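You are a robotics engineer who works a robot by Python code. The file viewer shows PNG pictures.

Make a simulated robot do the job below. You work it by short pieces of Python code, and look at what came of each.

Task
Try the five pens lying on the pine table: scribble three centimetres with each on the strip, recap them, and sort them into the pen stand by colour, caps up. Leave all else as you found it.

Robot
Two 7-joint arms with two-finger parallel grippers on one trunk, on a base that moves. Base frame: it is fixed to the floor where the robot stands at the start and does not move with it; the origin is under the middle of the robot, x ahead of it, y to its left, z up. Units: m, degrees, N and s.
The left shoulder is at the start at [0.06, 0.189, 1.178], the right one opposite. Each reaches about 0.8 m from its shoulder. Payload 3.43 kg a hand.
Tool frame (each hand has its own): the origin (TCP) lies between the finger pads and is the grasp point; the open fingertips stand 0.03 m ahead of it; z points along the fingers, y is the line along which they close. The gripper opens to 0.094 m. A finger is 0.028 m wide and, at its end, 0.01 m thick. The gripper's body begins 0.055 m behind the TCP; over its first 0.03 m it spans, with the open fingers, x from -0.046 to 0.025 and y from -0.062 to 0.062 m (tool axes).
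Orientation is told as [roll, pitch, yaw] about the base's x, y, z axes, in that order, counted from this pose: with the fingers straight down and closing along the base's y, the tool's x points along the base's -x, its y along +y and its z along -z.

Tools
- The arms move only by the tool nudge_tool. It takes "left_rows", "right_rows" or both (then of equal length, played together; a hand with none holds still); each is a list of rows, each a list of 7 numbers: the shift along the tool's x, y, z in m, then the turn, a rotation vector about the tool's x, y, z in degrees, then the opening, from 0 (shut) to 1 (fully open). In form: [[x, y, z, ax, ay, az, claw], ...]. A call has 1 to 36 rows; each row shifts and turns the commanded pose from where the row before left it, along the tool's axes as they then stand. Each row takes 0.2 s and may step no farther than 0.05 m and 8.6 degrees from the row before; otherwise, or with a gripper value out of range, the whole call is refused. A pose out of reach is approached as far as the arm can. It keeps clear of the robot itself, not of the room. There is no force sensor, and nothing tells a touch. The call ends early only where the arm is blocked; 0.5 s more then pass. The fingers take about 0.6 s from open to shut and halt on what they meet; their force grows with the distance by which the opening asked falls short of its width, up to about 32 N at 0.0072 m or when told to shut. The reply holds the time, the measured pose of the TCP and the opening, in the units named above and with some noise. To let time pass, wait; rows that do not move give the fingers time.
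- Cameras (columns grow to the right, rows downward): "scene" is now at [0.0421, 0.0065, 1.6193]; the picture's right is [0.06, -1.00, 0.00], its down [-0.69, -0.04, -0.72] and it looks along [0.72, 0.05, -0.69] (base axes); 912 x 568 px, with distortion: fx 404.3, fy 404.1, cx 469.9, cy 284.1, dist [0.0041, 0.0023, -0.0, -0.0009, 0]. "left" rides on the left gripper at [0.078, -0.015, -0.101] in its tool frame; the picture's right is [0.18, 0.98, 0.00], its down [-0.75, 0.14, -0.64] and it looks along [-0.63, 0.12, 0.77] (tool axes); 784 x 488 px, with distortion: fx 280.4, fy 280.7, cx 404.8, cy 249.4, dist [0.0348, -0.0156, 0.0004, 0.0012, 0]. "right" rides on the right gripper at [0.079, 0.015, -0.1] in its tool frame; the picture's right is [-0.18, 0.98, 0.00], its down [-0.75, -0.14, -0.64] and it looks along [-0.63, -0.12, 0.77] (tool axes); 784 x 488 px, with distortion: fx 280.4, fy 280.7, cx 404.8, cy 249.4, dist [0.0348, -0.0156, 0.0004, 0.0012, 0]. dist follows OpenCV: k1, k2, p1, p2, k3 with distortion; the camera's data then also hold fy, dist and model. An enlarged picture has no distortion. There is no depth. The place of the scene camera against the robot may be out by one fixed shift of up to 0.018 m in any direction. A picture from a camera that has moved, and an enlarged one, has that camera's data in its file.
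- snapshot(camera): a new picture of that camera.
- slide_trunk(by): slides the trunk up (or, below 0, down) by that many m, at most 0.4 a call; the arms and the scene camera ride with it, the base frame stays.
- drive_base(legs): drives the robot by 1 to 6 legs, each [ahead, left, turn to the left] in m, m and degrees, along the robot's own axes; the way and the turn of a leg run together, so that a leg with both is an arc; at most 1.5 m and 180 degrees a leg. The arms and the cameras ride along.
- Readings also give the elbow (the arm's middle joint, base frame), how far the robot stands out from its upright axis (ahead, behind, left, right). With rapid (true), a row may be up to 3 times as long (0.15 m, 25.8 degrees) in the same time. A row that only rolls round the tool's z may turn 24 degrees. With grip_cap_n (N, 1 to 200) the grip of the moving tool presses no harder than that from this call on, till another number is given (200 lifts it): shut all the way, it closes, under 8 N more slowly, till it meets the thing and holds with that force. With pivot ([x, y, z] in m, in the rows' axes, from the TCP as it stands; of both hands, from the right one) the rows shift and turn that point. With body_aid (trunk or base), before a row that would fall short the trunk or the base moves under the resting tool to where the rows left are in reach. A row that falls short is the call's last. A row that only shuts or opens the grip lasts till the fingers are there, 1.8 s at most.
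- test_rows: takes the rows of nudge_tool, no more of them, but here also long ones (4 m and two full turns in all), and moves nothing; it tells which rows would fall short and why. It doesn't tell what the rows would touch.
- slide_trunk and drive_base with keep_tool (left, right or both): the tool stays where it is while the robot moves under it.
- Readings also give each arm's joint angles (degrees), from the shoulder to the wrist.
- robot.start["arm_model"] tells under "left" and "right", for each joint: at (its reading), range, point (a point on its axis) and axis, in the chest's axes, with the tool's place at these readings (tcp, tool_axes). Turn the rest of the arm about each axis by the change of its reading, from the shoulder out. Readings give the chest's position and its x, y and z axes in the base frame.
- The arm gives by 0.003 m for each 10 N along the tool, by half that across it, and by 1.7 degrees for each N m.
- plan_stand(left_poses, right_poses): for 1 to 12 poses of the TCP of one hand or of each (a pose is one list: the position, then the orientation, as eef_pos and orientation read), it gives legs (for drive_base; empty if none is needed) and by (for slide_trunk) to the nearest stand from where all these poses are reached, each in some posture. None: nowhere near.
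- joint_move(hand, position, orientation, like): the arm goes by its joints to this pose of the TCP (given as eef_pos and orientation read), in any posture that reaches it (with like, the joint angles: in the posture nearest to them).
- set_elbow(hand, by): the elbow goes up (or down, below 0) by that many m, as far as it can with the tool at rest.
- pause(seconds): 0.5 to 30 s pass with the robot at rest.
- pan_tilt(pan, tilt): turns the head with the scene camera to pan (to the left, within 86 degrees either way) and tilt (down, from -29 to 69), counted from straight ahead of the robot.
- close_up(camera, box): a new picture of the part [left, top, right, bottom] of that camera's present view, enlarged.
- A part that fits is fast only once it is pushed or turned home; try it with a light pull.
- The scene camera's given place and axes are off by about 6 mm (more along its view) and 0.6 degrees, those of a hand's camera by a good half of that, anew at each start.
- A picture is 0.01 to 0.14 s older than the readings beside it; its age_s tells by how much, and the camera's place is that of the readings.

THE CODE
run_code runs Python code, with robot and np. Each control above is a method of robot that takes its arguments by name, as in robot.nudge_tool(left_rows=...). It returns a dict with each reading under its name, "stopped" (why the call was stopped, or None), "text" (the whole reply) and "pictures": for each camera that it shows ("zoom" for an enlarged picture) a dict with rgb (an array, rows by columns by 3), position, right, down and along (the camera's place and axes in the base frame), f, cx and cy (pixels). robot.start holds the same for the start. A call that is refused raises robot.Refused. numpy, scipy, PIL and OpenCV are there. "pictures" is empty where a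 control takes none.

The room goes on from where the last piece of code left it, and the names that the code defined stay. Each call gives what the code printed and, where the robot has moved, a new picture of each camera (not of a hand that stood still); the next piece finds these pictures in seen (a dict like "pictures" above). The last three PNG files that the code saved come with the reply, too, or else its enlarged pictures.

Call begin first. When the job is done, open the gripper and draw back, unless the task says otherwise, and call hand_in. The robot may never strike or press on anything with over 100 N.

Request:
begin()

```text
The code runs in /workdir/runs/start0.
time: 0.0
left_eef_pos: [0.3933, 0.1272, 0.9624]
left_orientation: [0.0, 0.2, -0.1]
left_grip_width: 0.094
left_joint angles: [-10.4, 23.6, 23.5, 110.7, 0.0, 22.1, 10.5]
left_elbow: [0.2595, 0.1529, 1.4084]
right_eef_pos: [0.3313, -0.1131, 0.9272]
right_orientation: [0.0, 0.1, -0.1]
right_grip_width: 0.094
right_joint angles: [-15.6, 21.6, 30.4, 119.3, 0.0, 8.6, 15.6]
right_elbow: [0.2591, -0.1384, 1.397]
trunk travel left (down, up): [-0.75, 0.24]
robot x, y, heading: [-0.0011, -0.0033, -0.1]
stands out: [0.441, 0.23, 0.265, 0.269]
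chest position: [0.002, 0.0008, 1.1777]
chest axes: [[1.0, 0.0, -0.0015], [0.0, 1.0, -0.0001], [0.0015, 0.0001, 1.0]]
head pan, tilt: [3.7, 43.5]
at 0 s; pictures: scene, right, left
```

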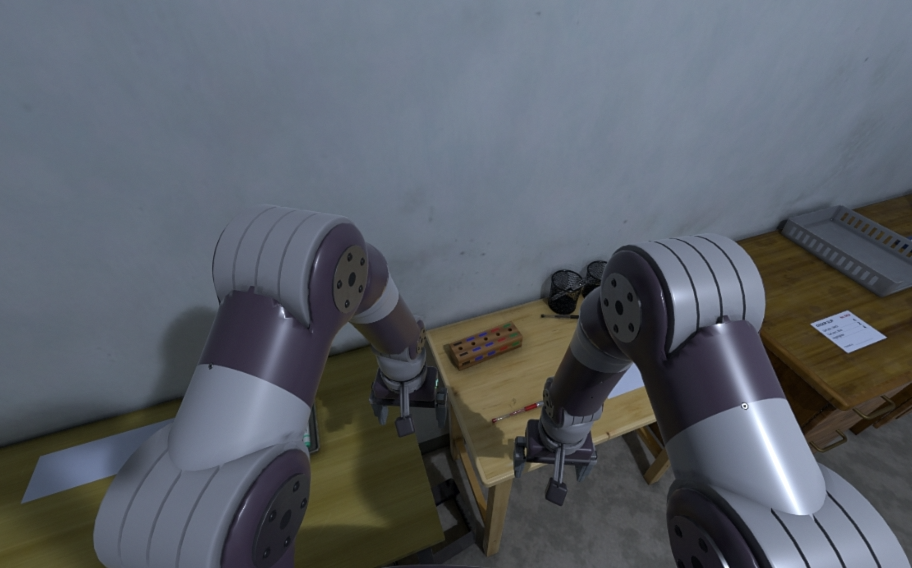

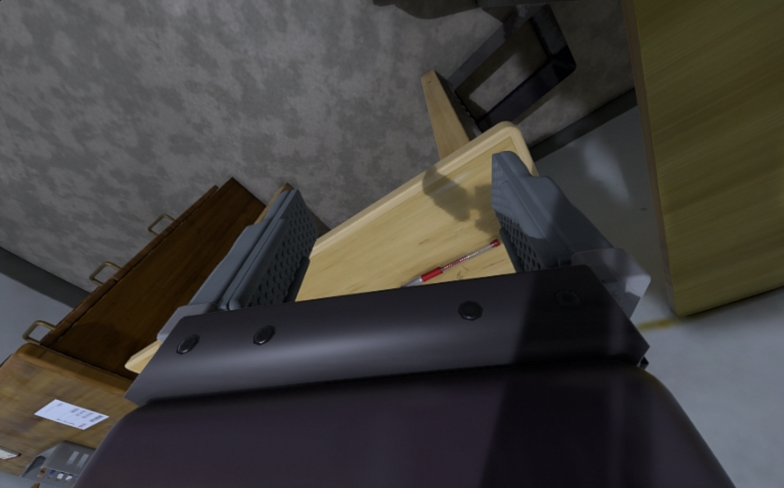

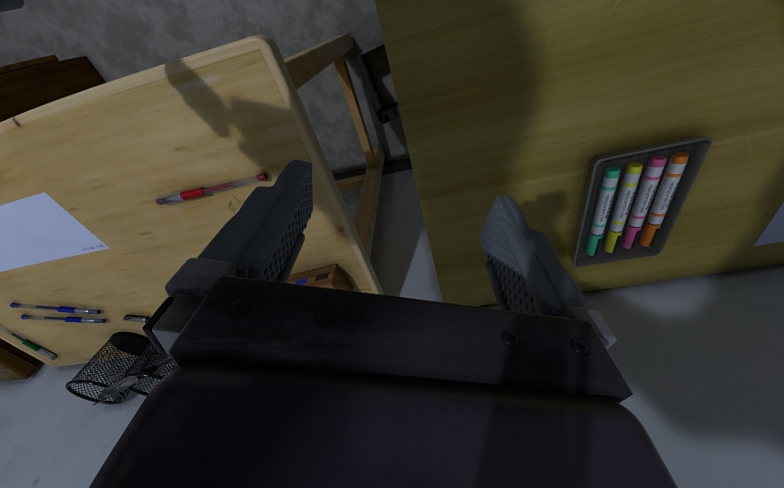

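```python
import json
print(robot.start.keys())
for k,v in robot.start.items():
    if k not in ('pictures','text'): print(k, v)
for c,p in robot.start['pictures'].items():
    print(c,{k:v for k,v in p.items() if k!='rgb'})
r=robot.close_up(camera='scene',box=[420,250,680,430])
r=robot.close_up(camera='left',box=[0,150,330,420])
```

```text
dict_keys(['stopped', 'text', 'time', 'left_eef_pos', 'left_orientation', 'left_grip_width', 'left_joint angles', 'left_elbow', 'right_eef_pos', 'right_orientation', 'right_grip_width', 'right_joint angles', 'right_elbow', 'trunk travel left (down, up)', 'robot x, y, heading', 'stands out', 'chest position', 'chest axes', 'head pan, tilt', 'pictures', 'arm_model'])
stopped None
time 0.0
left_eef_pos [0.3933, 0.1272, 0.9624]
left_orientation [0.0, 0.2, -0.1]
left_grip_width 0.094
left_joint angles [-10.4, 23.6, 23.5, 110.7, 0.0, 22.1, 10.5]
left_elbow [0.2595, 0.1529, 1.4084]
right_eef_pos [0.3313, -0.1131, 0.9272]
right_orientation [0.0, 0.1, -0.1]
right_grip_width 0.094
right_joint angles [-15.6, 21.6, 30.4, 119.3, 0.0, 8.6, 15.6]
right_elbow [0.2591, -0.1384, 1.397]
trunk travel left (down, up) [-0.75, 0.24]
robot x, y, heading [-0.0011, -0.0033, -0.1]
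stands out [0.441, 0.23, 0.265, 0.269]
chest position [0.002, 0.0008, 1.1777]
chest axes [[1.0, 0.0, -0.0015], [0.0, 1.0, -0.0001], [0.0015, 0.0001, 1.0]]
head pan, tilt [3.7, 43.5]
arm_model {'left': {'at': [-10.44, 23.62, 23.54, 110.68, -0.02, 22.14, 10.46], 'range': [[-129.0, 129.0], [-18.0, 155.0], [-26.0, 95.0], [2.0, 147.0], [-164.0, 164.0], [-115.0, 55.0], [-172.0, 172.0]], 'point': [[0.0584, 0.1888, -0.0995], [0.0583, 0.1888, 0.0005], [0.1206, 0.1772, 0.1461], [0.2582, 0.1518, 0.2288], [0.3219, 0.1401, 0.1618], [0.3904, 0.1275, -0.0085], [0.3905, 0.1275, -0.0785]], 'axis': [[-0.0015, -0.0001, 1.0], [0.1813, 0.9834, 0.0003], [0.1813, 0.9834, 0.0003], [0.1813, 0.9834, 0.0003], [-0.3723, 0.0683, 0.9256], [0.1816, 0.9834, 0.0004], [-0.0019, -0.0001, 1.0]], 'slides': [False, False, False, False, False, False, False], 'tcp': [0.3908, 0.1276, -0.2135], 'tool_axes': [[-1.0, 0.0, -0.0019], [0.0, 1.0, 0.0001], [0.0019, 0.0001, -1.0]]}, 'right': {'at': [-15.57, 21.64, 30.41, 119.33, -0.04, 8.6, 15.6], 'range': [[-129.0, 129.0], [-18.0, 155.0], [-26.0, 95.0], [2.0, 147.0], [-164.0, 164.0], [-115.0, 55.0], [-172.0, 172.0]], 'point': [[0.0584, -0.1889, -0.0995], [0.0583, -0.1889, 0.0005], [0.1144, -0.1732, 0.1481], [0.2555, -0.1339, 0.2186], [0.3011, -0.1212, 0.1383], [0.328, -0.1138, -0.0435], [0.3281, -0.1138, -0.1135]], 'axis': [[0.0015, 0.0001, -1.0], [-0.2684, 0.9633, -0.0003], [-0.2684, 0.9633, -0.0003], [-0.2684, 0.9633, -0.0003], [0.1459, 0.0403, -0.9885], [-0.2691, 0.9631, -0.0004], [0.0019, 0.0001, -1.0]], 'slides': [False, False, False, False, False, False, False], 'tcp': [0.3284, -0.1138, -0.2485], 'tool_axes': [[-1.0, -0.0001, -0.0019], [-0.0001, 1.0, 0.0001], [0.0019, 0.0001, -1.0]]}}
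scene {'position': array([0.0421, 0.0065, 1.6193]), 'right': array([ 0.0642, -0.9979,  0.    ]), 'down': array([-0.6874, -0.0442, -0.7249]), 'along': array([ 0.7234,  0.0465, -0.6888]), 'f': 404.3, 'cx': 469.9, 'cy': 284.1, 'fy': 404.1, 'dist': array([ 0.0041,  0.0023, -0.    , -0.0009,  0.    ]), 'model': 'radial', 'age_s': 0.036}
right {'position': array([ 0.2533, -0.1004,  1.0275]), 'right': array([ 1.848e-01,  9.827e-01, -2.000e-04]), 'down': array([ 0.7545, -0.1417,  0.6409]), 'along': array([ 0.6298, -0.1185, -0.7677]), 'f': 280.4, 'cx': 404.8, 'cy': 249.4, 'fy': 280.7, 'dist': array([ 0.0348, -0.0156,  0.0004,  0.0012,  0.    ]), 'model': 'radial', 'age_s': 0.035}
left {'position': array([0.3164, 0.1118, 1.0641]), 'right': array([-1.858e-01,  9.826e-01, -9.000e-04]), 'down': array([0.7548, 0.1433, 0.6402]), 'along': array([ 0.6291,  0.1182, -0.7683]), 'f': 280.4, 'cx': 404.8, 'cy': 249.4, 'fy': 280.7, 'dist': array([ 0.0348, -0.0156,  0.0004,  0.0012,  0.    ]), 'model': 'radial', 'age_s': 0.026}
at 0 s; pictures: 002_zoom.png, 003_zoom.png
```

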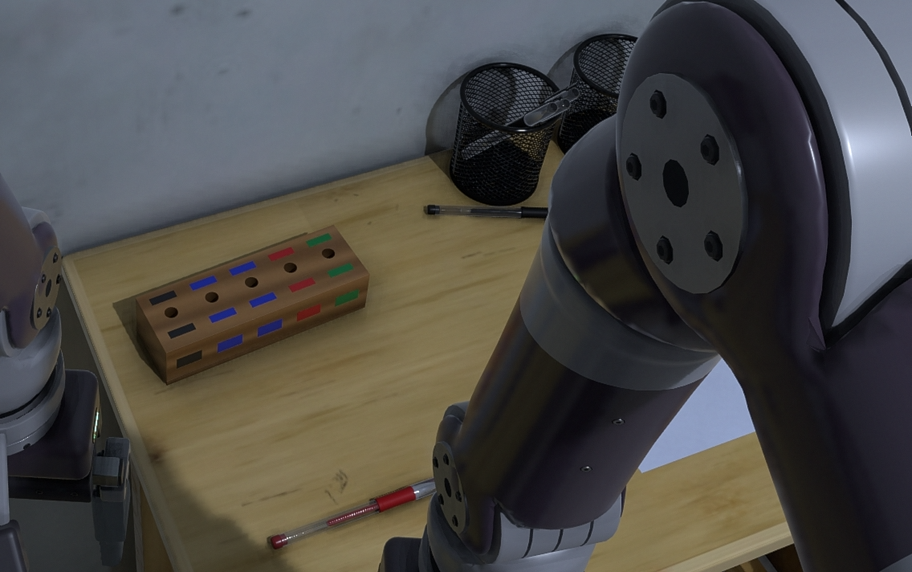

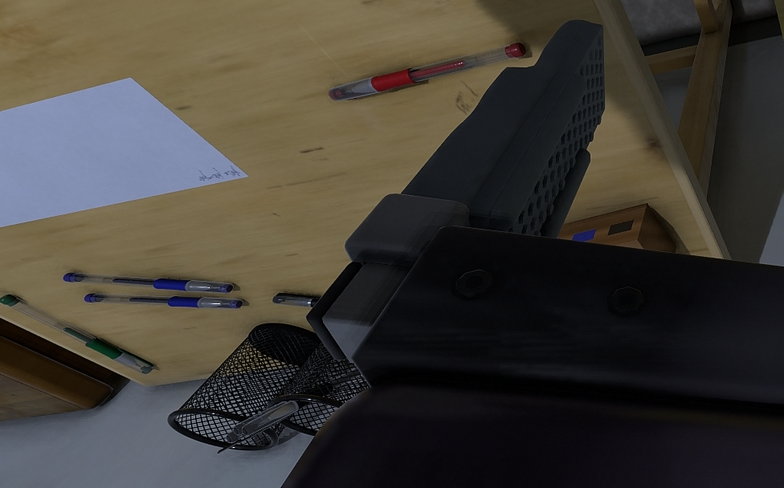

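```python
import cv2
from scipy.spatial.transform import Rotation as Rot
from PIL import Image, ImageDraw
np.set_printoptions(precision=4,suppress=True,linewidth=160)
R0=np.diag([-1.,1,-1])
def ori2R(o): return Rot.from_euler('xyz',o,degrees=True).as_matrix()@R0
def R2ori(R): return Rot.from_matrix(R@R0.T).as_euler('xyz',degrees=True)
def unit(v): v=np.array(v,float); return v/np.linalg.norm(v)
def camR(p):
    M=np.stack([p['right'],p['down'],p['along']],1).astype(float)
    U,_,V=np.linalg.svd(M); return U@V
def Kof(p): return np.array([[p['f'],0,p['cx']],[0,p.get('fy',p['f']),p['cy']],[0,0,1.]])
def ray(p,u,v):
    d=p.get('dist',None)
    if d is None: d=np.zeros(5)
    x=cv2.undistortPoints(np.array([[[u,v]]],float),Kof(p),np.array(d,float))[0,0]
    return np.array(p['position'],float),unit(camR(p)@np.array([x[0],x[1],1]))
def onz(p,u,v,z):
    o,d=ray(p,u,v); return o+d*(z-o[2])/d[2]
def proj(p,X):
    X=np.atleast_2d(np.array(X,float)); Xc=(X-np.array(p['position']))@camR(p)
    d=p.get('dist',None)
    if d is None: d=np.zeros(5)
    uv,_=cv2.projectPoints(Xc,np.zeros(3),np.zeros(3),Kof(p),np.array(d,float)); uv=uv[:,0]
    return uv[0] if len(uv)==1 else uv
def tri(obs):
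    A=np.zeros((3,3));b=np.zeros(3);rs=[]
    for p,u,v in obs:
        o,d=ray(p,u,v);M=np.eye(3)-np.outer(d,d);A+=M;b+=M@o;rs.append((o,M))
    X=np.linalg.solve(A,b)
    return X,np.array([np.linalg.norm(M@(X-o)) for o,M in rs])
P0=robot.start['pictures']
print('red end',tri([(P0['scene'],494.5,420),(P0['right'],496,243),(P0['left'],262,177)]))
print('table corner',tri([(P0['scene'],486,483),(P0['right'],510,124),(P0['left'],264,39)]))
print({k:v for k,v in r['pictures']['zoom'].items() if k!='rgb'})
```

```text
red end (array([ 0.4989, -0.0256,  0.7478]), array([0.0079, 0.0042, 0.0044]))
table corner (array([ 0.3608, -0.0111,  0.7381]), array([0.0093, 0.0076, 0.0021]))
{'position': array([0.3164, 0.1118, 1.0641]), 'right': array([-0.1858,  0.9826, -0.0009]), 'down': array([0.7548, 0.1433, 0.6402]), 'along': array([ 0.6291,  0.1182, -0.7683]), 'f': 502.1, 'cx': 768.7, 'cy': 178.9, 'age_s': 0.026}
at 0 s; pictures: none, as the robot has not moved
```

```python
s=P0['scene']
for n,uv in dict(cornerFL=(486,483),cornerBL=(425,331),front2=(655,420),back2=(545,299),stand=(487,352),cup=(563,310),paper=(611,398),ytabFR=(443,540),ytabBR=(368,346),deskFL=(845,405),deskBL=(740,240)).items():
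    print(n,onz(s,*uv,0.74))
l=P0['left']
for n,uv in dict(cornerFL=(264,39),cornerBR=(58,364),paper1=(45,193),paper2=(108,248),paper3=(0,270),blue1=(12,305),blue1b=(102,311),green=(55,357),green2=(2,327)).items():
    print(n,onz(l,*uv,0.74))
ST={}
def upd(r):
    for k,v in r.items():
        if k not in('pictures','text'): ST[k]=v
    if r.get('stopped'): print('STOPPED',r['stopped'])
    return r
upd(robot.start)
def pose(h): return np.array(ST[h+'_eef_pos'],float),ori2R(ST[h+'_orientation'])
def show():
    for h in('left','right'): print(h,ST[h+'_eef_pos'],ST[h+'_orientation'],ST[h+'_grip_width'],ST[h+'_joint angles'],'elbow',ST[h+'_elbow'])
    print('t',ST['time'],'base',ST['robot x, y, heading'],'chest',ST['chest position'],ST['stands out'])
r=upd(robot.slide_trunk(by=0.1));show()
```

```text
cornerFL [ 0.3685 -0.0062  0.74  ]
cornerBL [0.7662 0.1796 0.74  ]
front2 [ 0.5342 -0.3944  0.74  ]
back2 [ 0.9146 -0.1662  0.74  ]
stand [0.7045 0.0031 0.74  ]
cup [ 0.8722 -0.2162  0.74  ]
paper [ 0.5857 -0.3029  0.74  ]
ytabFR [0.2605 0.0713 0.74  ]
ytabBR [0.704  0.3264 0.74  ]
deskFL [ 0.6038 -0.8579  0.74  ]
deskBL [ 1.2551 -0.8803  0.74  ]
cornerFL [ 0.3593 -0.0121  0.74  ]
cornerBR [ 1.0548 -0.5415  0.74  ]
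paper1 [ 0.5753 -0.3079  0.74  ]
paper2 [ 0.6607 -0.2694  0.74  ]
paper3 [ 0.7447 -0.4688  0.74  ]
blue1 [ 0.8405 -0.5082  0.74  ]
blue1b [ 0.8257 -0.3494  0.74  ]
green [ 1.0225 -0.5306  0.74  ]
green2 [ 0.9228 -0.5782  0.74  ]
left [0.3937, 0.1284, 1.0621] [0.0, 0.3, -0.1] 0.094 [-10.4, 23.4, 23.3, 110.8, 0.0, 22.6, 10.4] elbow [0.2586, 0.1544, 1.5038]
right [0.3311, -0.1141, 1.0263] [0.0, 0.1, -0.1] 0.094 [-15.5, 21.5, 30.0, 119.7, 0.1, 8.9, 15.5] elbow [0.2574, -0.1339, 1.4967]
t 1.8 base [-0.0011, -0.0033, -0.1] chest [0.0027, 0.0005, 1.2751] [0.442, 0.23, 0.265, 0.269]
at 2 s; pictures: scene, right, left
```

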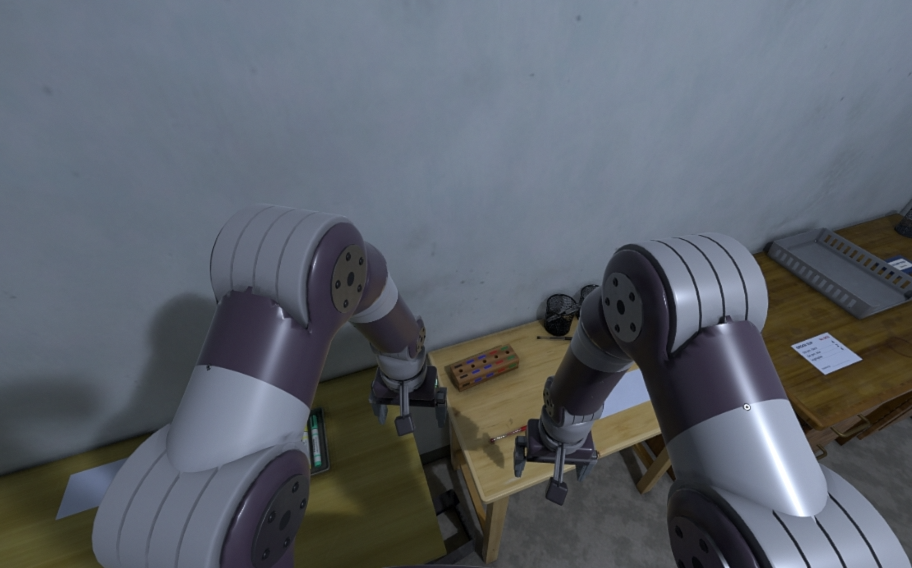

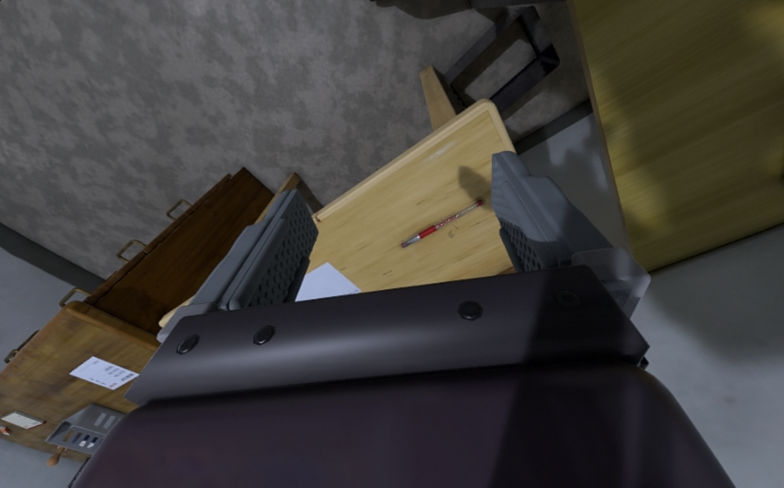

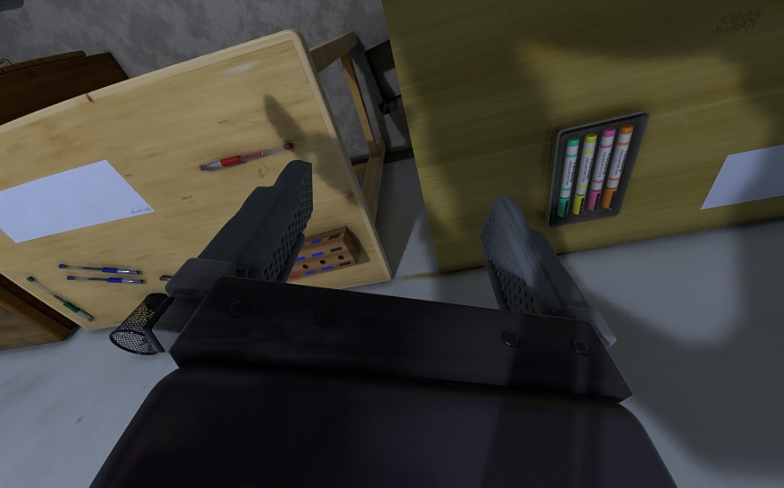

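```python
def save(p,name):
    Image.fromarray(p['rgb'] if isinstance(p,dict) else p).save(name)
def snap(c): return robot.snapshot(camera=c)['pictures'][c]
def zoom(c,box): return robot.close_up(camera=c,box=[int(round(b)) for b in box])['pictures']['zoom']
r=upd(robot.pan_tilt(pan=-80,tilt=60)); save(snap('scene'),'a.png')
r=upd(robot.pan_tilt(pan=-45,tilt=35)); 
```

```text
at 5 s; pictures: scene, a.png
```

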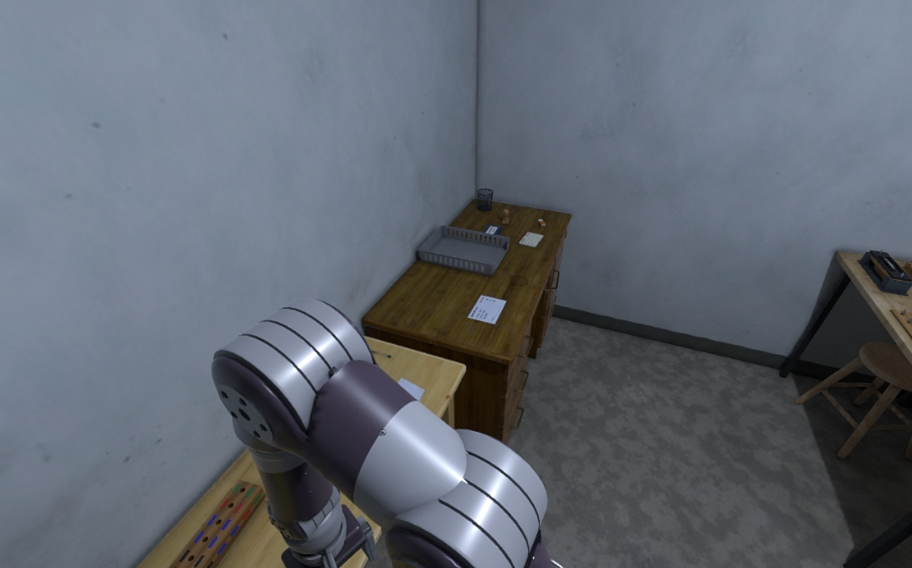

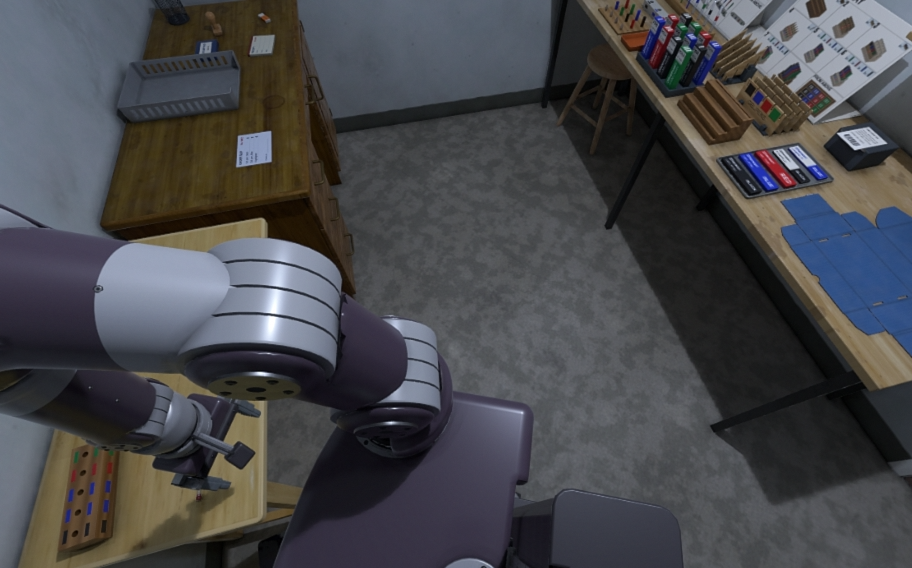

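```python
r=upd(robot.pan_tilt(pan=70,tilt=50)); save(snap('scene'),'a.png')
r=upd(robot.pan_tilt(pan=0,tilt=50))
r=upd(robot.drive_base(legs=[[0,-0.52,0],[0.0,0,23.5],[0.12,0,0]]));show()
```

```text
left [0.4223, -0.1904, 1.0623] [-0.1, 0.1, 23.2] 0.094 [-10.4, 23.2, 23.3, 110.9, 0.0, 22.6, 10.4] elbow [0.287, -0.2204, 1.5052]
right [0.4592, -0.4383, 1.0285] [0.0, 0.1, 23.2] 0.094 [-15.6, 21.3, 29.9, 119.8, 0.0, 9.0, 15.6] elbow [0.3984, -0.4874, 1.4954]
t 15.0 base [0.112, -0.4639, 23.1] chest [0.1124, -0.4617, 1.2754] [0.441, 0.238, 0.265, 0.269]
at 15 s; pictures: scene, right, left, a.png
```

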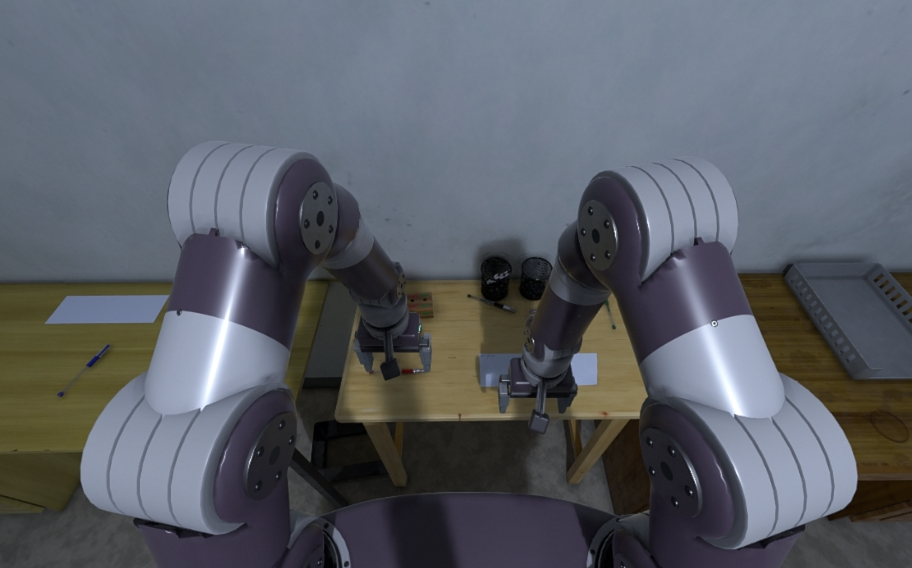

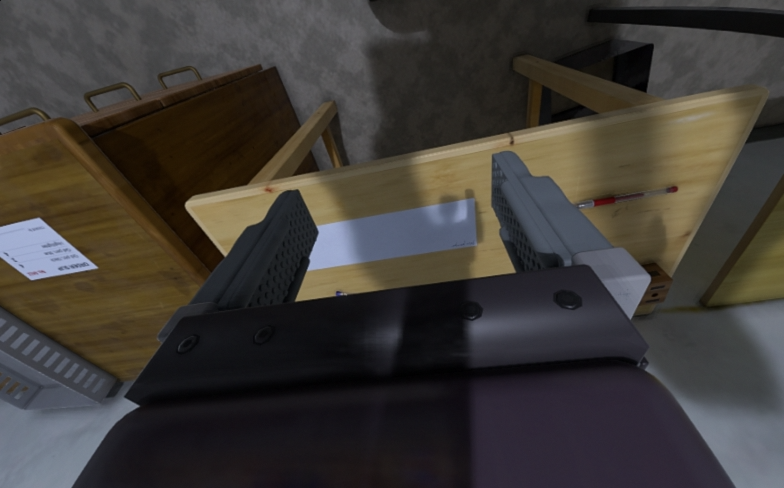

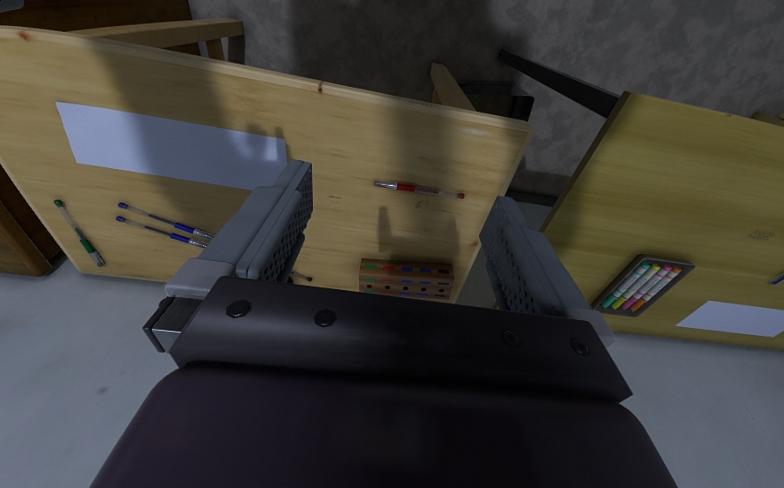

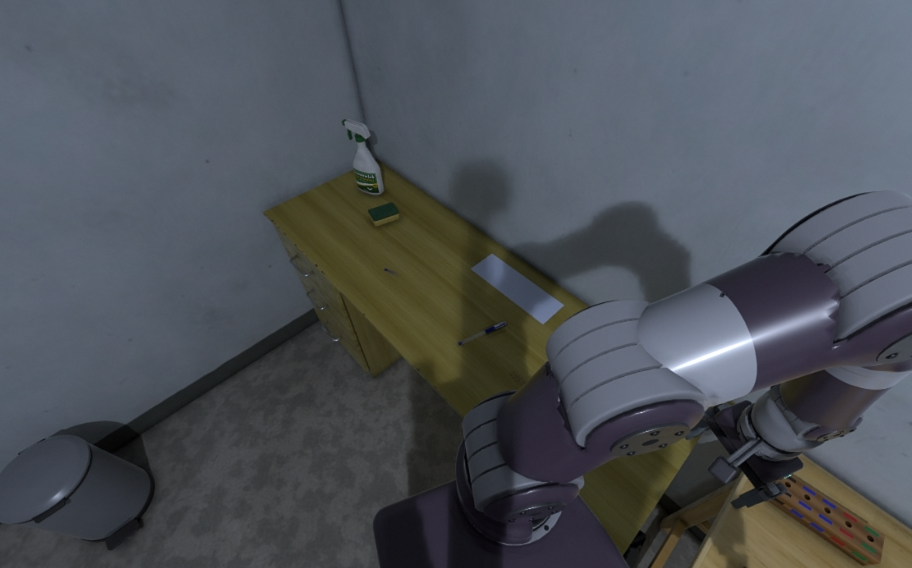

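```python
# table frame: x to the wall, y left
TH=23.1; RT=Rot.from_euler('z',TH,degrees=True).as_matrix(); OT=np.array([0.112,-0.4639,0])
def w2t(p): return RT.T@(np.array(p,float)-OT)
def t2w(p): return RT@np.array(p,float)+OT
def camT(p):
    q=dict(p); q['position']=w2t(p['position'])
    for k in('right','down','along'): q[k]=RT.T@np.array(p[k],float)
    return q
def pose(h): return w2t(ST[h+'_eef_pos']),RT.T@ori2R(ST[h+'_orientation'])
def snap(c):
    r=robot.snapshot(camera=c); upd(r); return camT(r['pictures'][c])
def zoom(c,box):
    r=robot.close_up(camera=c,box=[int(round(b)) for b in box]); upd(r); return camT(r['pictures']['zoom'])
def show():
    for h in('left','right'):
        p,R=pose(h); print(h,p,R2ori(R).round(1),'w',ST[h+'_grip_width'],'q',ST[h+'_joint angles'],'elb',w2t(ST[h+'_elbow']).round(3))
    print('t',ST['time'],'base',w2t(ST['robot x, y, heading'][:2]+[0])[:2],round(ST['robot x, y, heading'][2]-TH,1),'chest z',ST['chest position'][2])
GR={'left':1.0,'right':1.0}
def rows_between(p0,Ra,p1,Rb,n,g):
    rows=[];rv=Rot.from_matrix(Ra.T@Rb).as_rotvec()
    Rc=Ra
    for i in range(n):
        d=Rc.T@((p1-p0)/n); rows.append([*map(float,d),*map(float,np.degrees(rv/n)),float(g)])
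        Rc=Rc@Rot.from_rotvec(rv/n).as_matrix()
    return rows
def nsteps(p0,Ra,p1,Rb,step,astep):
    return max(1,int(np.ceil(np.linalg.norm(p1-p0)/step)),int(np.ceil(np.degrees(Rot.from_matrix(Ra.T@Rb).magnitude())/astep)))
def go(left=None,right=None,step=0.03,astep=7,test=False,**kw):
    T={h:t for h,t in(('left',left),('right',right)) if t is not None}
    S={h:pose(h) for h in T}
    T={h:(np.array(t[0],float),S[h][1] if t[1] is None else t[1]) for h,t in T.items()}
    n=max(nsteps(*S[h],*T[h],step,astep) for h in T)
    rows={h+'_rows':rows_between(*S[h],*T[h],n,GR[h]) for h in T}
    if test:
        r=robot.test_rows(**rows);print(r['text']);return r
    for i in range(0,n,36):
        r=upd(robot.nudge_tool(**{k:v[i:i+36] for k,v in rows.items()},**kw))
        if r['stopped']: break
    return r
show()
A=[]
for i in range(8):
    r=robot.snapshot(camera='left');A.append(r['left_eef_pos']+r['left_orientation']+list(r['pictures']['left']['position'])) if 'left_eef_pos' in r else print(r.keys())
print(np.array(A))
r=go(left=([0.35,0.42,1.05],R0),right=([0.33,-0.42,1.05],R0));show();print(r['text'])
```

```text
left [0.3927 0.1298 1.0623] [-0.1  0.1  0.1] w 0.094 q [-10.4, 23.2, 23.3, 110.9, 0.0, 22.6, 10.4] elb [0.257 0.155 1.505]
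right [ 0.3294 -0.1127  1.0285] [0.  0.1 0.1] w 0.094 q [-15.6, 21.3, 29.9, 119.8, 0.0, 9.0, 15.6] elb [ 0.254 -0.134  1.495]
t 15.0 base [0. 0.] 0.0 chest z 1.2754
dict_keys(['stopped', 'text', 'taken', 'pictures'])
dict_keys(['stopped', 'text', 'taken', 'pictures'])
dict_keys(['stopped', 'text', 'taken', 'pictures'])
dict_keys(['stopped', 'text', 'taken', 'pictures'])
dict_keys(['stopped', 'text', 'taken', 'pictures'])
dict_keys(['stopped', 'text', 'taken', 'pictures'])
dict_keys(['stopped', 'text', 'taken', 'pictures'])
dict_keys(['stopped', 'text', 'taken', 'pictures'])
[]
left [0.3468 0.4213 1.054 ] [-0.1  0.1  0. ] w 0.094 q [38.6, 28.4, 22.4, 103.3, -0.1, 25.9, -38.6] elb [0.231 0.327 1.488]
right [ 0.329  -0.4197  1.0503] [0.  0.1 0.1] w 0.094 q [40.8, 27.2, 23.3, 106.3, -0.1, 23.2, -40.7] elb [ 0.223 -0.331  1.492]
t 18.4 base [-0.0001  0.    ] 0.0 chest z 1.2749
time: 18.4
left_eef_pos: [0.2657, 0.0597, 1.054]
left_orientation: [-0.1, 0.1, 23.1]
left_grip_width: 0.094
left_joint angles: [38.6, 28.4, 22.4, 103.3, -0.1, 25.9, -38.6]
left_elbow: [0.1958, -0.0725, 1.4879]
right_eef_pos: [0.5793, -0.7209, 1.0503]
right_orientation: [0.0, 0.1, 23.2]
right_grip_width: 0.094
right_joint angles: [40.8, 27.2, 23.3, 106.3, -0.1, 23.2, -40.7]
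right_elbow: [0.4472, -0.6805, 1.4923]
left joints allow a turn about the tool's z of: [130.0, -210.0]
right joints allow a turn about the tool's z of: [210.0, -130.0]
trunk travel left (down, up): [-0.847, 0.143]
robot x, y, heading: [0.1119, -0.4639, 23.1]
stands out: [0.405, 0.238, 0.481, 0.483]
chest position: [0.1121, -0.4628, 1.2749]
chest axes: [[0.9194, 0.3932, -0.0012], [-0.3932, 0.9194, 0.0], [0.0011, 0.0005, 1.0]]
head pan, tilt: [0.1, 50.0]
at 18 s; pictures: scene, right, left
```

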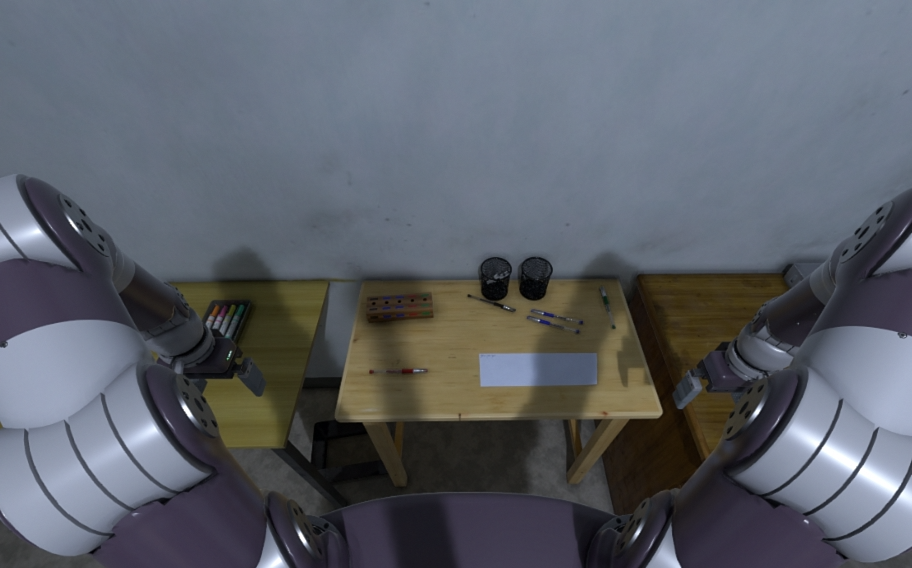

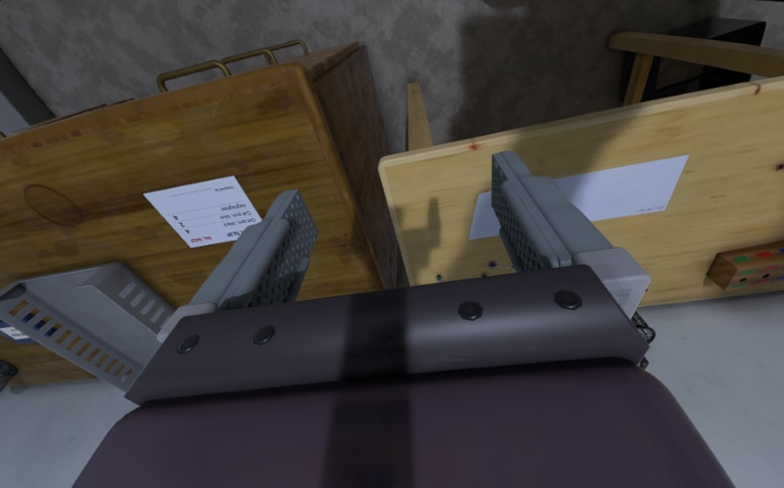

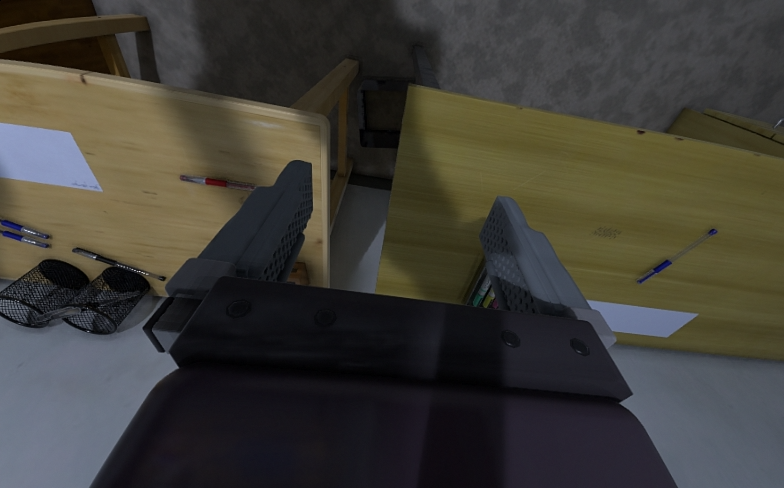

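```python
A=[]
for i in range(6):
    r=upd(robot.pause(seconds=0.5));A.append(np.r_[pose('left')[0],R2ori(pose('left')[1]),pose('right')[0],R2ori(pose('right')[1])])
print(np.array(A))
print(robot.snapshot(camera='left')['text'])
S0=snap('scene')
Z1=zoom('scene',[330,250,670,430]);save(Z1,'a.png')
Z2=zoom('scene',[455,245,635,357]);save(Z2,'b.png')
Z3=zoom('scene',[335,280,495,390]);save(Z3,'c.png')
```

```text
[[ 0.347   0.4212  1.0538 -0.1     0.1     0.1     0.3291 -0.4197  1.0502  0.      0.1     0.1   ]
 [ 0.347   0.4212  1.0538 -0.1     0.1     0.1     0.3292 -0.4197  1.0505  0.      0.1     0.1   ]
 [ 0.3469  0.4213  1.0538 -0.1     0.1     0.1     0.3292 -0.4197  1.0505  0.      0.1     0.1   ]
 [ 0.3469  0.4213  1.0538 -0.1     0.1     0.1     0.3292 -0.4197  1.0505  0.      0.1     0.1   ]
 [ 0.3469  0.4213  1.0538 -0.1     0.1     0.1     0.3292 -0.4197  1.0505  0.      0.1     0.1   ]
 [ 0.3469  0.4213  1.0538 -0.1     0.1     0.1     0.3292 -0.4197  1.0505  0.      0.1     0.1   ]]
taken
at 21 s; pictures: scene, a.png, b.png, c.png
```

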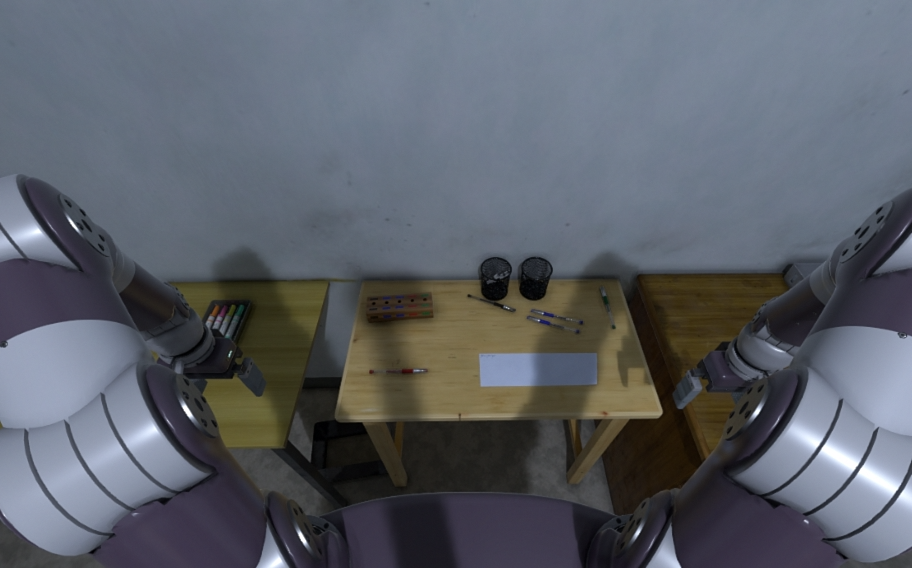

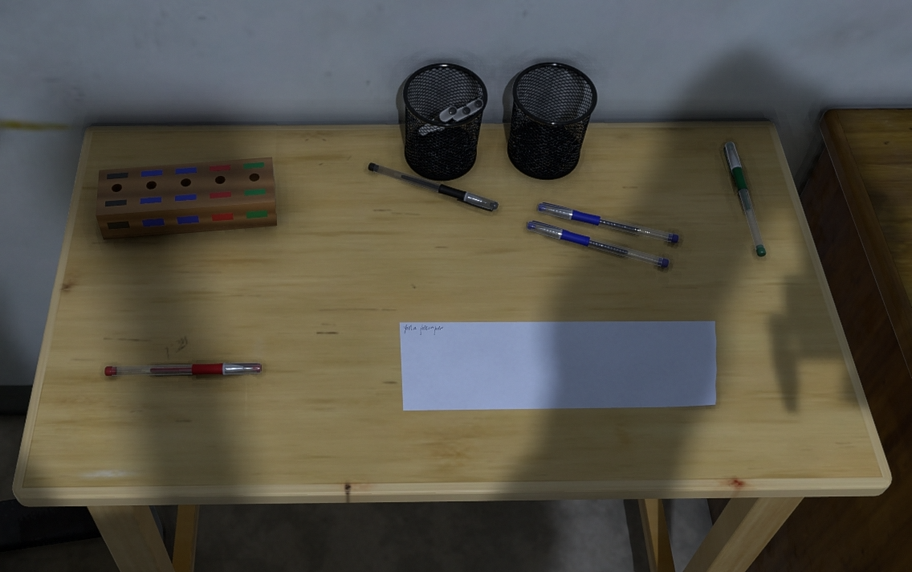

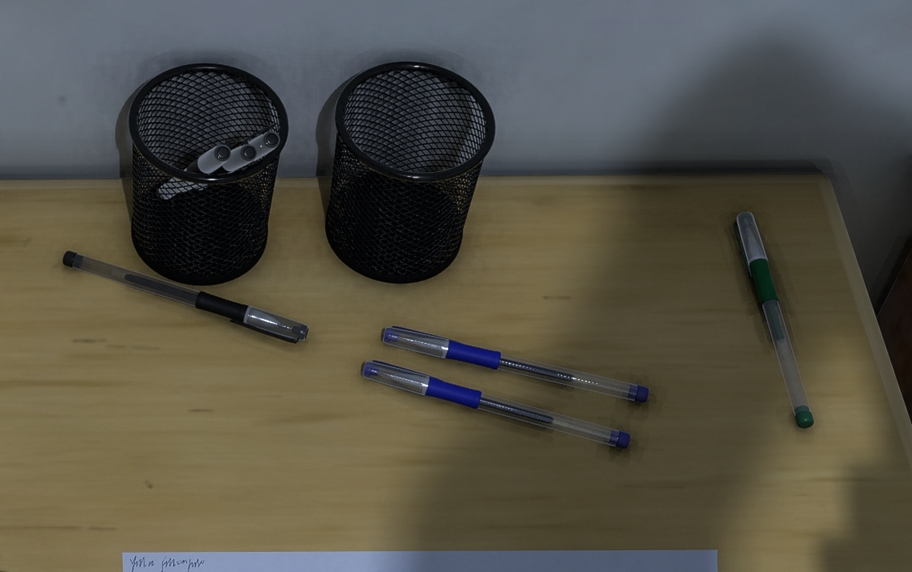

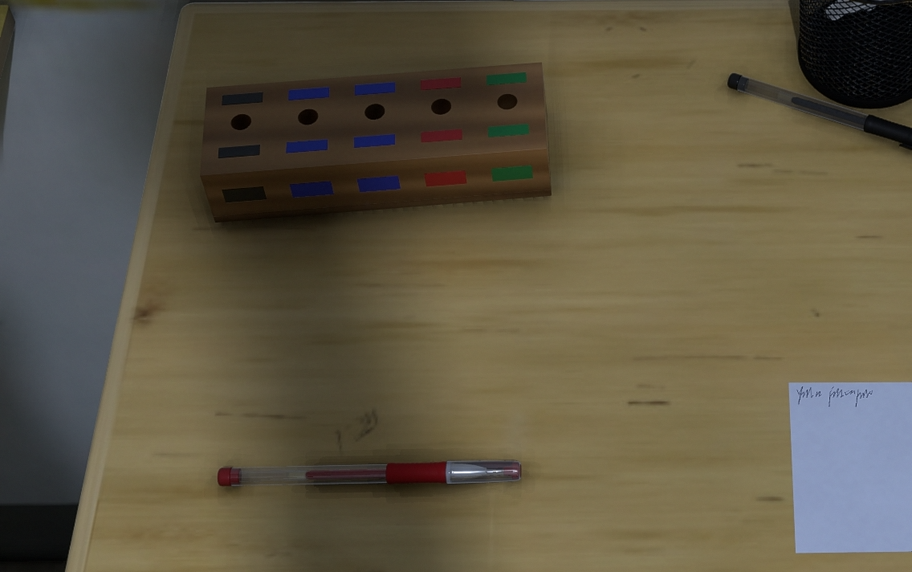

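```python
ZT=0.74
PEN0={'red':(onz(Z3,218,477,ZT+.005),onz(Z3,521,470,ZT+.005)),
'black':(onz(Z2,64,257,ZT+.005),onz(Z2,308,334,ZT+.005)),
'blueF':(onz(Z2,648,395,ZT+.005),onz(Z2,382,334,ZT+.005)),
'blueN':(onz(Z2,630,441,ZT+.005),onz(Z2,361,368,ZT+.005)),
'green':(onz(Z2,807,428,ZT+.005),onz(Z2,743,212,ZT+.005))}
for k,(a,b) in PEN0.items(): print(k,'rear',a,'cap',b,'L',np.linalg.norm(a-b).round(4),'dir',np.degrees(np.arctan2(*(b-a)[[1,0]])).round(1))
for n,uv in dict(p1=(400,322),p2=(715,321),p3=(716,405),p4=(403,410),tFL=(13,495),tFR=(891,484),tBL=(86,125),tBR=(775,120),cup1=(441,152),cup2=(544,150),s1=(104,240),s2=(276,225)).items(): print(n,onz(Z1,*uv,ZT))
for uv in [(241,122),(308,117),(375,112),(441,106),(507,101)]: print(onz(Z3,*uv,ZT+.04))
def wpose(p,R): return [*map(float,t2w(p)),*map(float,R2ori(RT@R))]
print(robot.plan_stand(right_poses=[wpose([0.76,-0.40,0.77],R0),wpose([0.52,-0.15,0.82],R0)],left_poses=[wpose([0.75,-0.08,0.77],R0),wpose([0.5,0.15,0.77],R0)])['text'])
```

```text
red rear [0.5356 0.2661 0.745 ] cap [0.5399 0.1136 0.745 ] L 0.1526 dir -88.4
black rear [0.7916 0.01   0.745 ] cap [ 0.7351 -0.1319  0.745 ] L 0.1527 dir -111.7
blueF rear [ 0.6929 -0.3215  0.745 ] cap [ 0.7352 -0.1748  0.745 ] L 0.1527 dir 73.9
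blueN rear [ 0.662 -0.306  0.745] cap [ 0.7112 -0.1605  0.745 ] L 0.1536 dir 71.3
green rear [ 0.6709 -0.4065  0.745 ] cap [ 0.8276 -0.4031  0.745 ] L 0.1568 dir 1.3
p1 [ 0.5939 -0.0229  0.74  ]
p2 [ 0.5959 -0.3427  0.74  ]
p3 [ 0.5038 -0.3254  0.74  ]
p4 [ 0.4979 -0.0246  0.74  ]
tFL [0.4138 0.3308 0.74  ]
tFR [ 0.4262 -0.4699  0.74  ]
tBL [0.8556 0.3411 0.74  ]
tBR [ 0.8654 -0.4666  0.74  ]
cup1 [ 0.816  -0.0726  0.74  ]
cup2 [ 0.8193 -0.1909  0.74  ]
s1 [0.6934 0.2937 0.74  ]
s2 [0.7136 0.1102 0.74  ]
[0.7334 0.2789 0.78  ]
[0.737  0.2424 0.78  ]
[0.7406 0.2057 0.78  ]
[0.7449 0.1695 0.78  ]
[0.7485 0.1331 0.78  ]
legs: [[0.3, -0.15, 0.0]]
by: -0.1
at 21 s; pictures: scene
```

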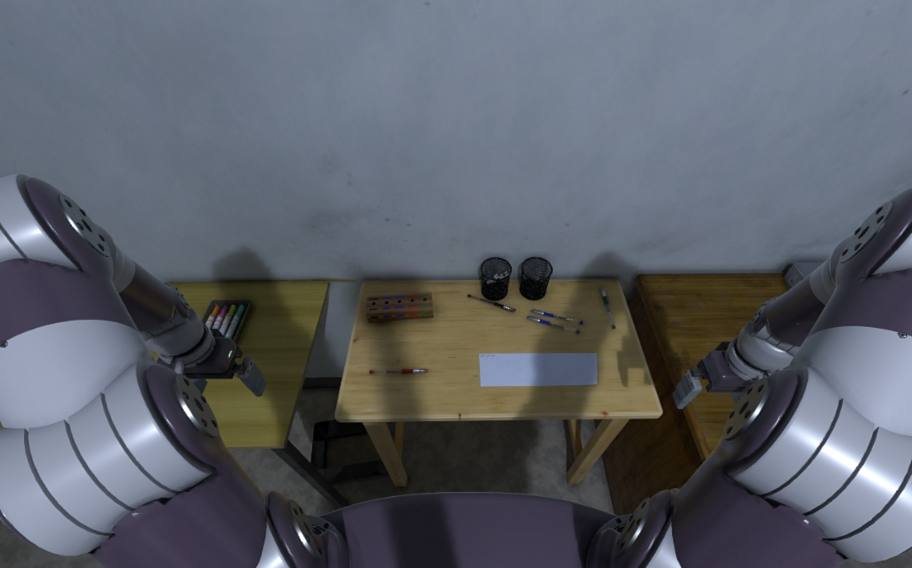

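```python
AM=robot.start['arm_model']
def fk(h,q,jac=False):
    m=AM[h];R=np.eye(3);t=np.zeros(3);ax=[];pt=[]
    for i in range(7):
        a=unit(m['axis'][i]);p=np.array(m['point'][i])
        ax.append(R@a);pt.append(R@p+t)
        Ri=Rot.from_rotvec(a*np.radians(q[i]-m['at'][i])).as_matrix()
        t=R@(p-Ri@p)+t;R=R@Ri
    P=R@np.array(m['tcp'])+t;Rt=R@np.array(m['tool_axes']).T
    if jac:
        J=np.array([np.r_[np.cross(a,P-p),a] for a,p in zip(ax,pt)]).T
        return P,Rt,J,pt
    return P,Rt
def chestT():
    return w2t(ST['chest position']),RT.T@np.array(ST['chest axes'])
for h in('left','right'):
    c,Rc=chestT();P,Rt=fk(h,ST[h+'_joint angles']);print(h,c+Rc@P,R2ori(Rc@Rt),pose(h)[0])
def ik(h,p,R,q0,chest=None,it=200):
    c,Rc=chestT() if chest is None else (np.array(chest,float),np.eye(3))
    pl=Rc.T@(np.array(p)-c);Rl=Rc.T@R;q=np.array(q0,float);rg=np.array(AM[h]['range']);mid=rg.mean(1);half=(rg[:,1]-rg[:,0])/2
    for i in range(it):
        P,Rt,J,_=fk(h,q,True)
        e=np.r_[pl-P,0.25*Rot.from_matrix(Rl@Rt.T).as_rotvec()];J=J.copy();J[3:]*=0.25
        Jp=J.T@np.linalg.inv(J@J.T+1e-4*np.eye(6))
        dq=Jp@e
        if i<it-40: dq+=(np.eye(7)-Jp@J)@(-0.05*((q-mid)/half)**3)
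        dq*=min(1,0.2/max(1e-9,abs(dq).max()))
        q=np.clip(q+np.degrees(dq),rg[:,0]+1,rg[:,1]-1)
    return q,np.linalg.norm(e)
r=go(left=([0.10,0.52,1.05],R0),right=([0.10,-0.52,1.05],R0));show();print(ST['stands out'])
print(onz(S0,400,486,0),onz(S0,576,484,0))
```

```text
left [0.544  0.04   1.0557] [  0.0053  -0.0533 -46.2466] [0.3469 0.4213 1.0538]
right [-0.0769 -0.5268  1.0514] [  0.0682  -0.0541 -46.2669] [ 0.3292 -0.4197  1.0505]
left [0.102  0.5181 1.0481] [-0.1  0.1  0.1] w 0.094 q [82.4, 23.5, 26.5, 110.2, -0.2, 19.8, -82.2] elb [0.086 0.396 1.495]
right [ 0.0992 -0.5183  1.0491] [0.  0.1 0.1] w 0.094 q [83.0, 23.8, 25.8, 110.2, -0.2, 20.2, -82.9] elb [ 0.084 -0.394  1.499]
t 24.4 base [-0.0001  0.    ] 0.0 chest z 1.2745
[0.265, 0.238, 0.579, 0.582]
[0.4381 0.2726 0.    ] [ 0.4467 -0.4106  0.    ]
at 24 s; pictures: scene, right, left
```

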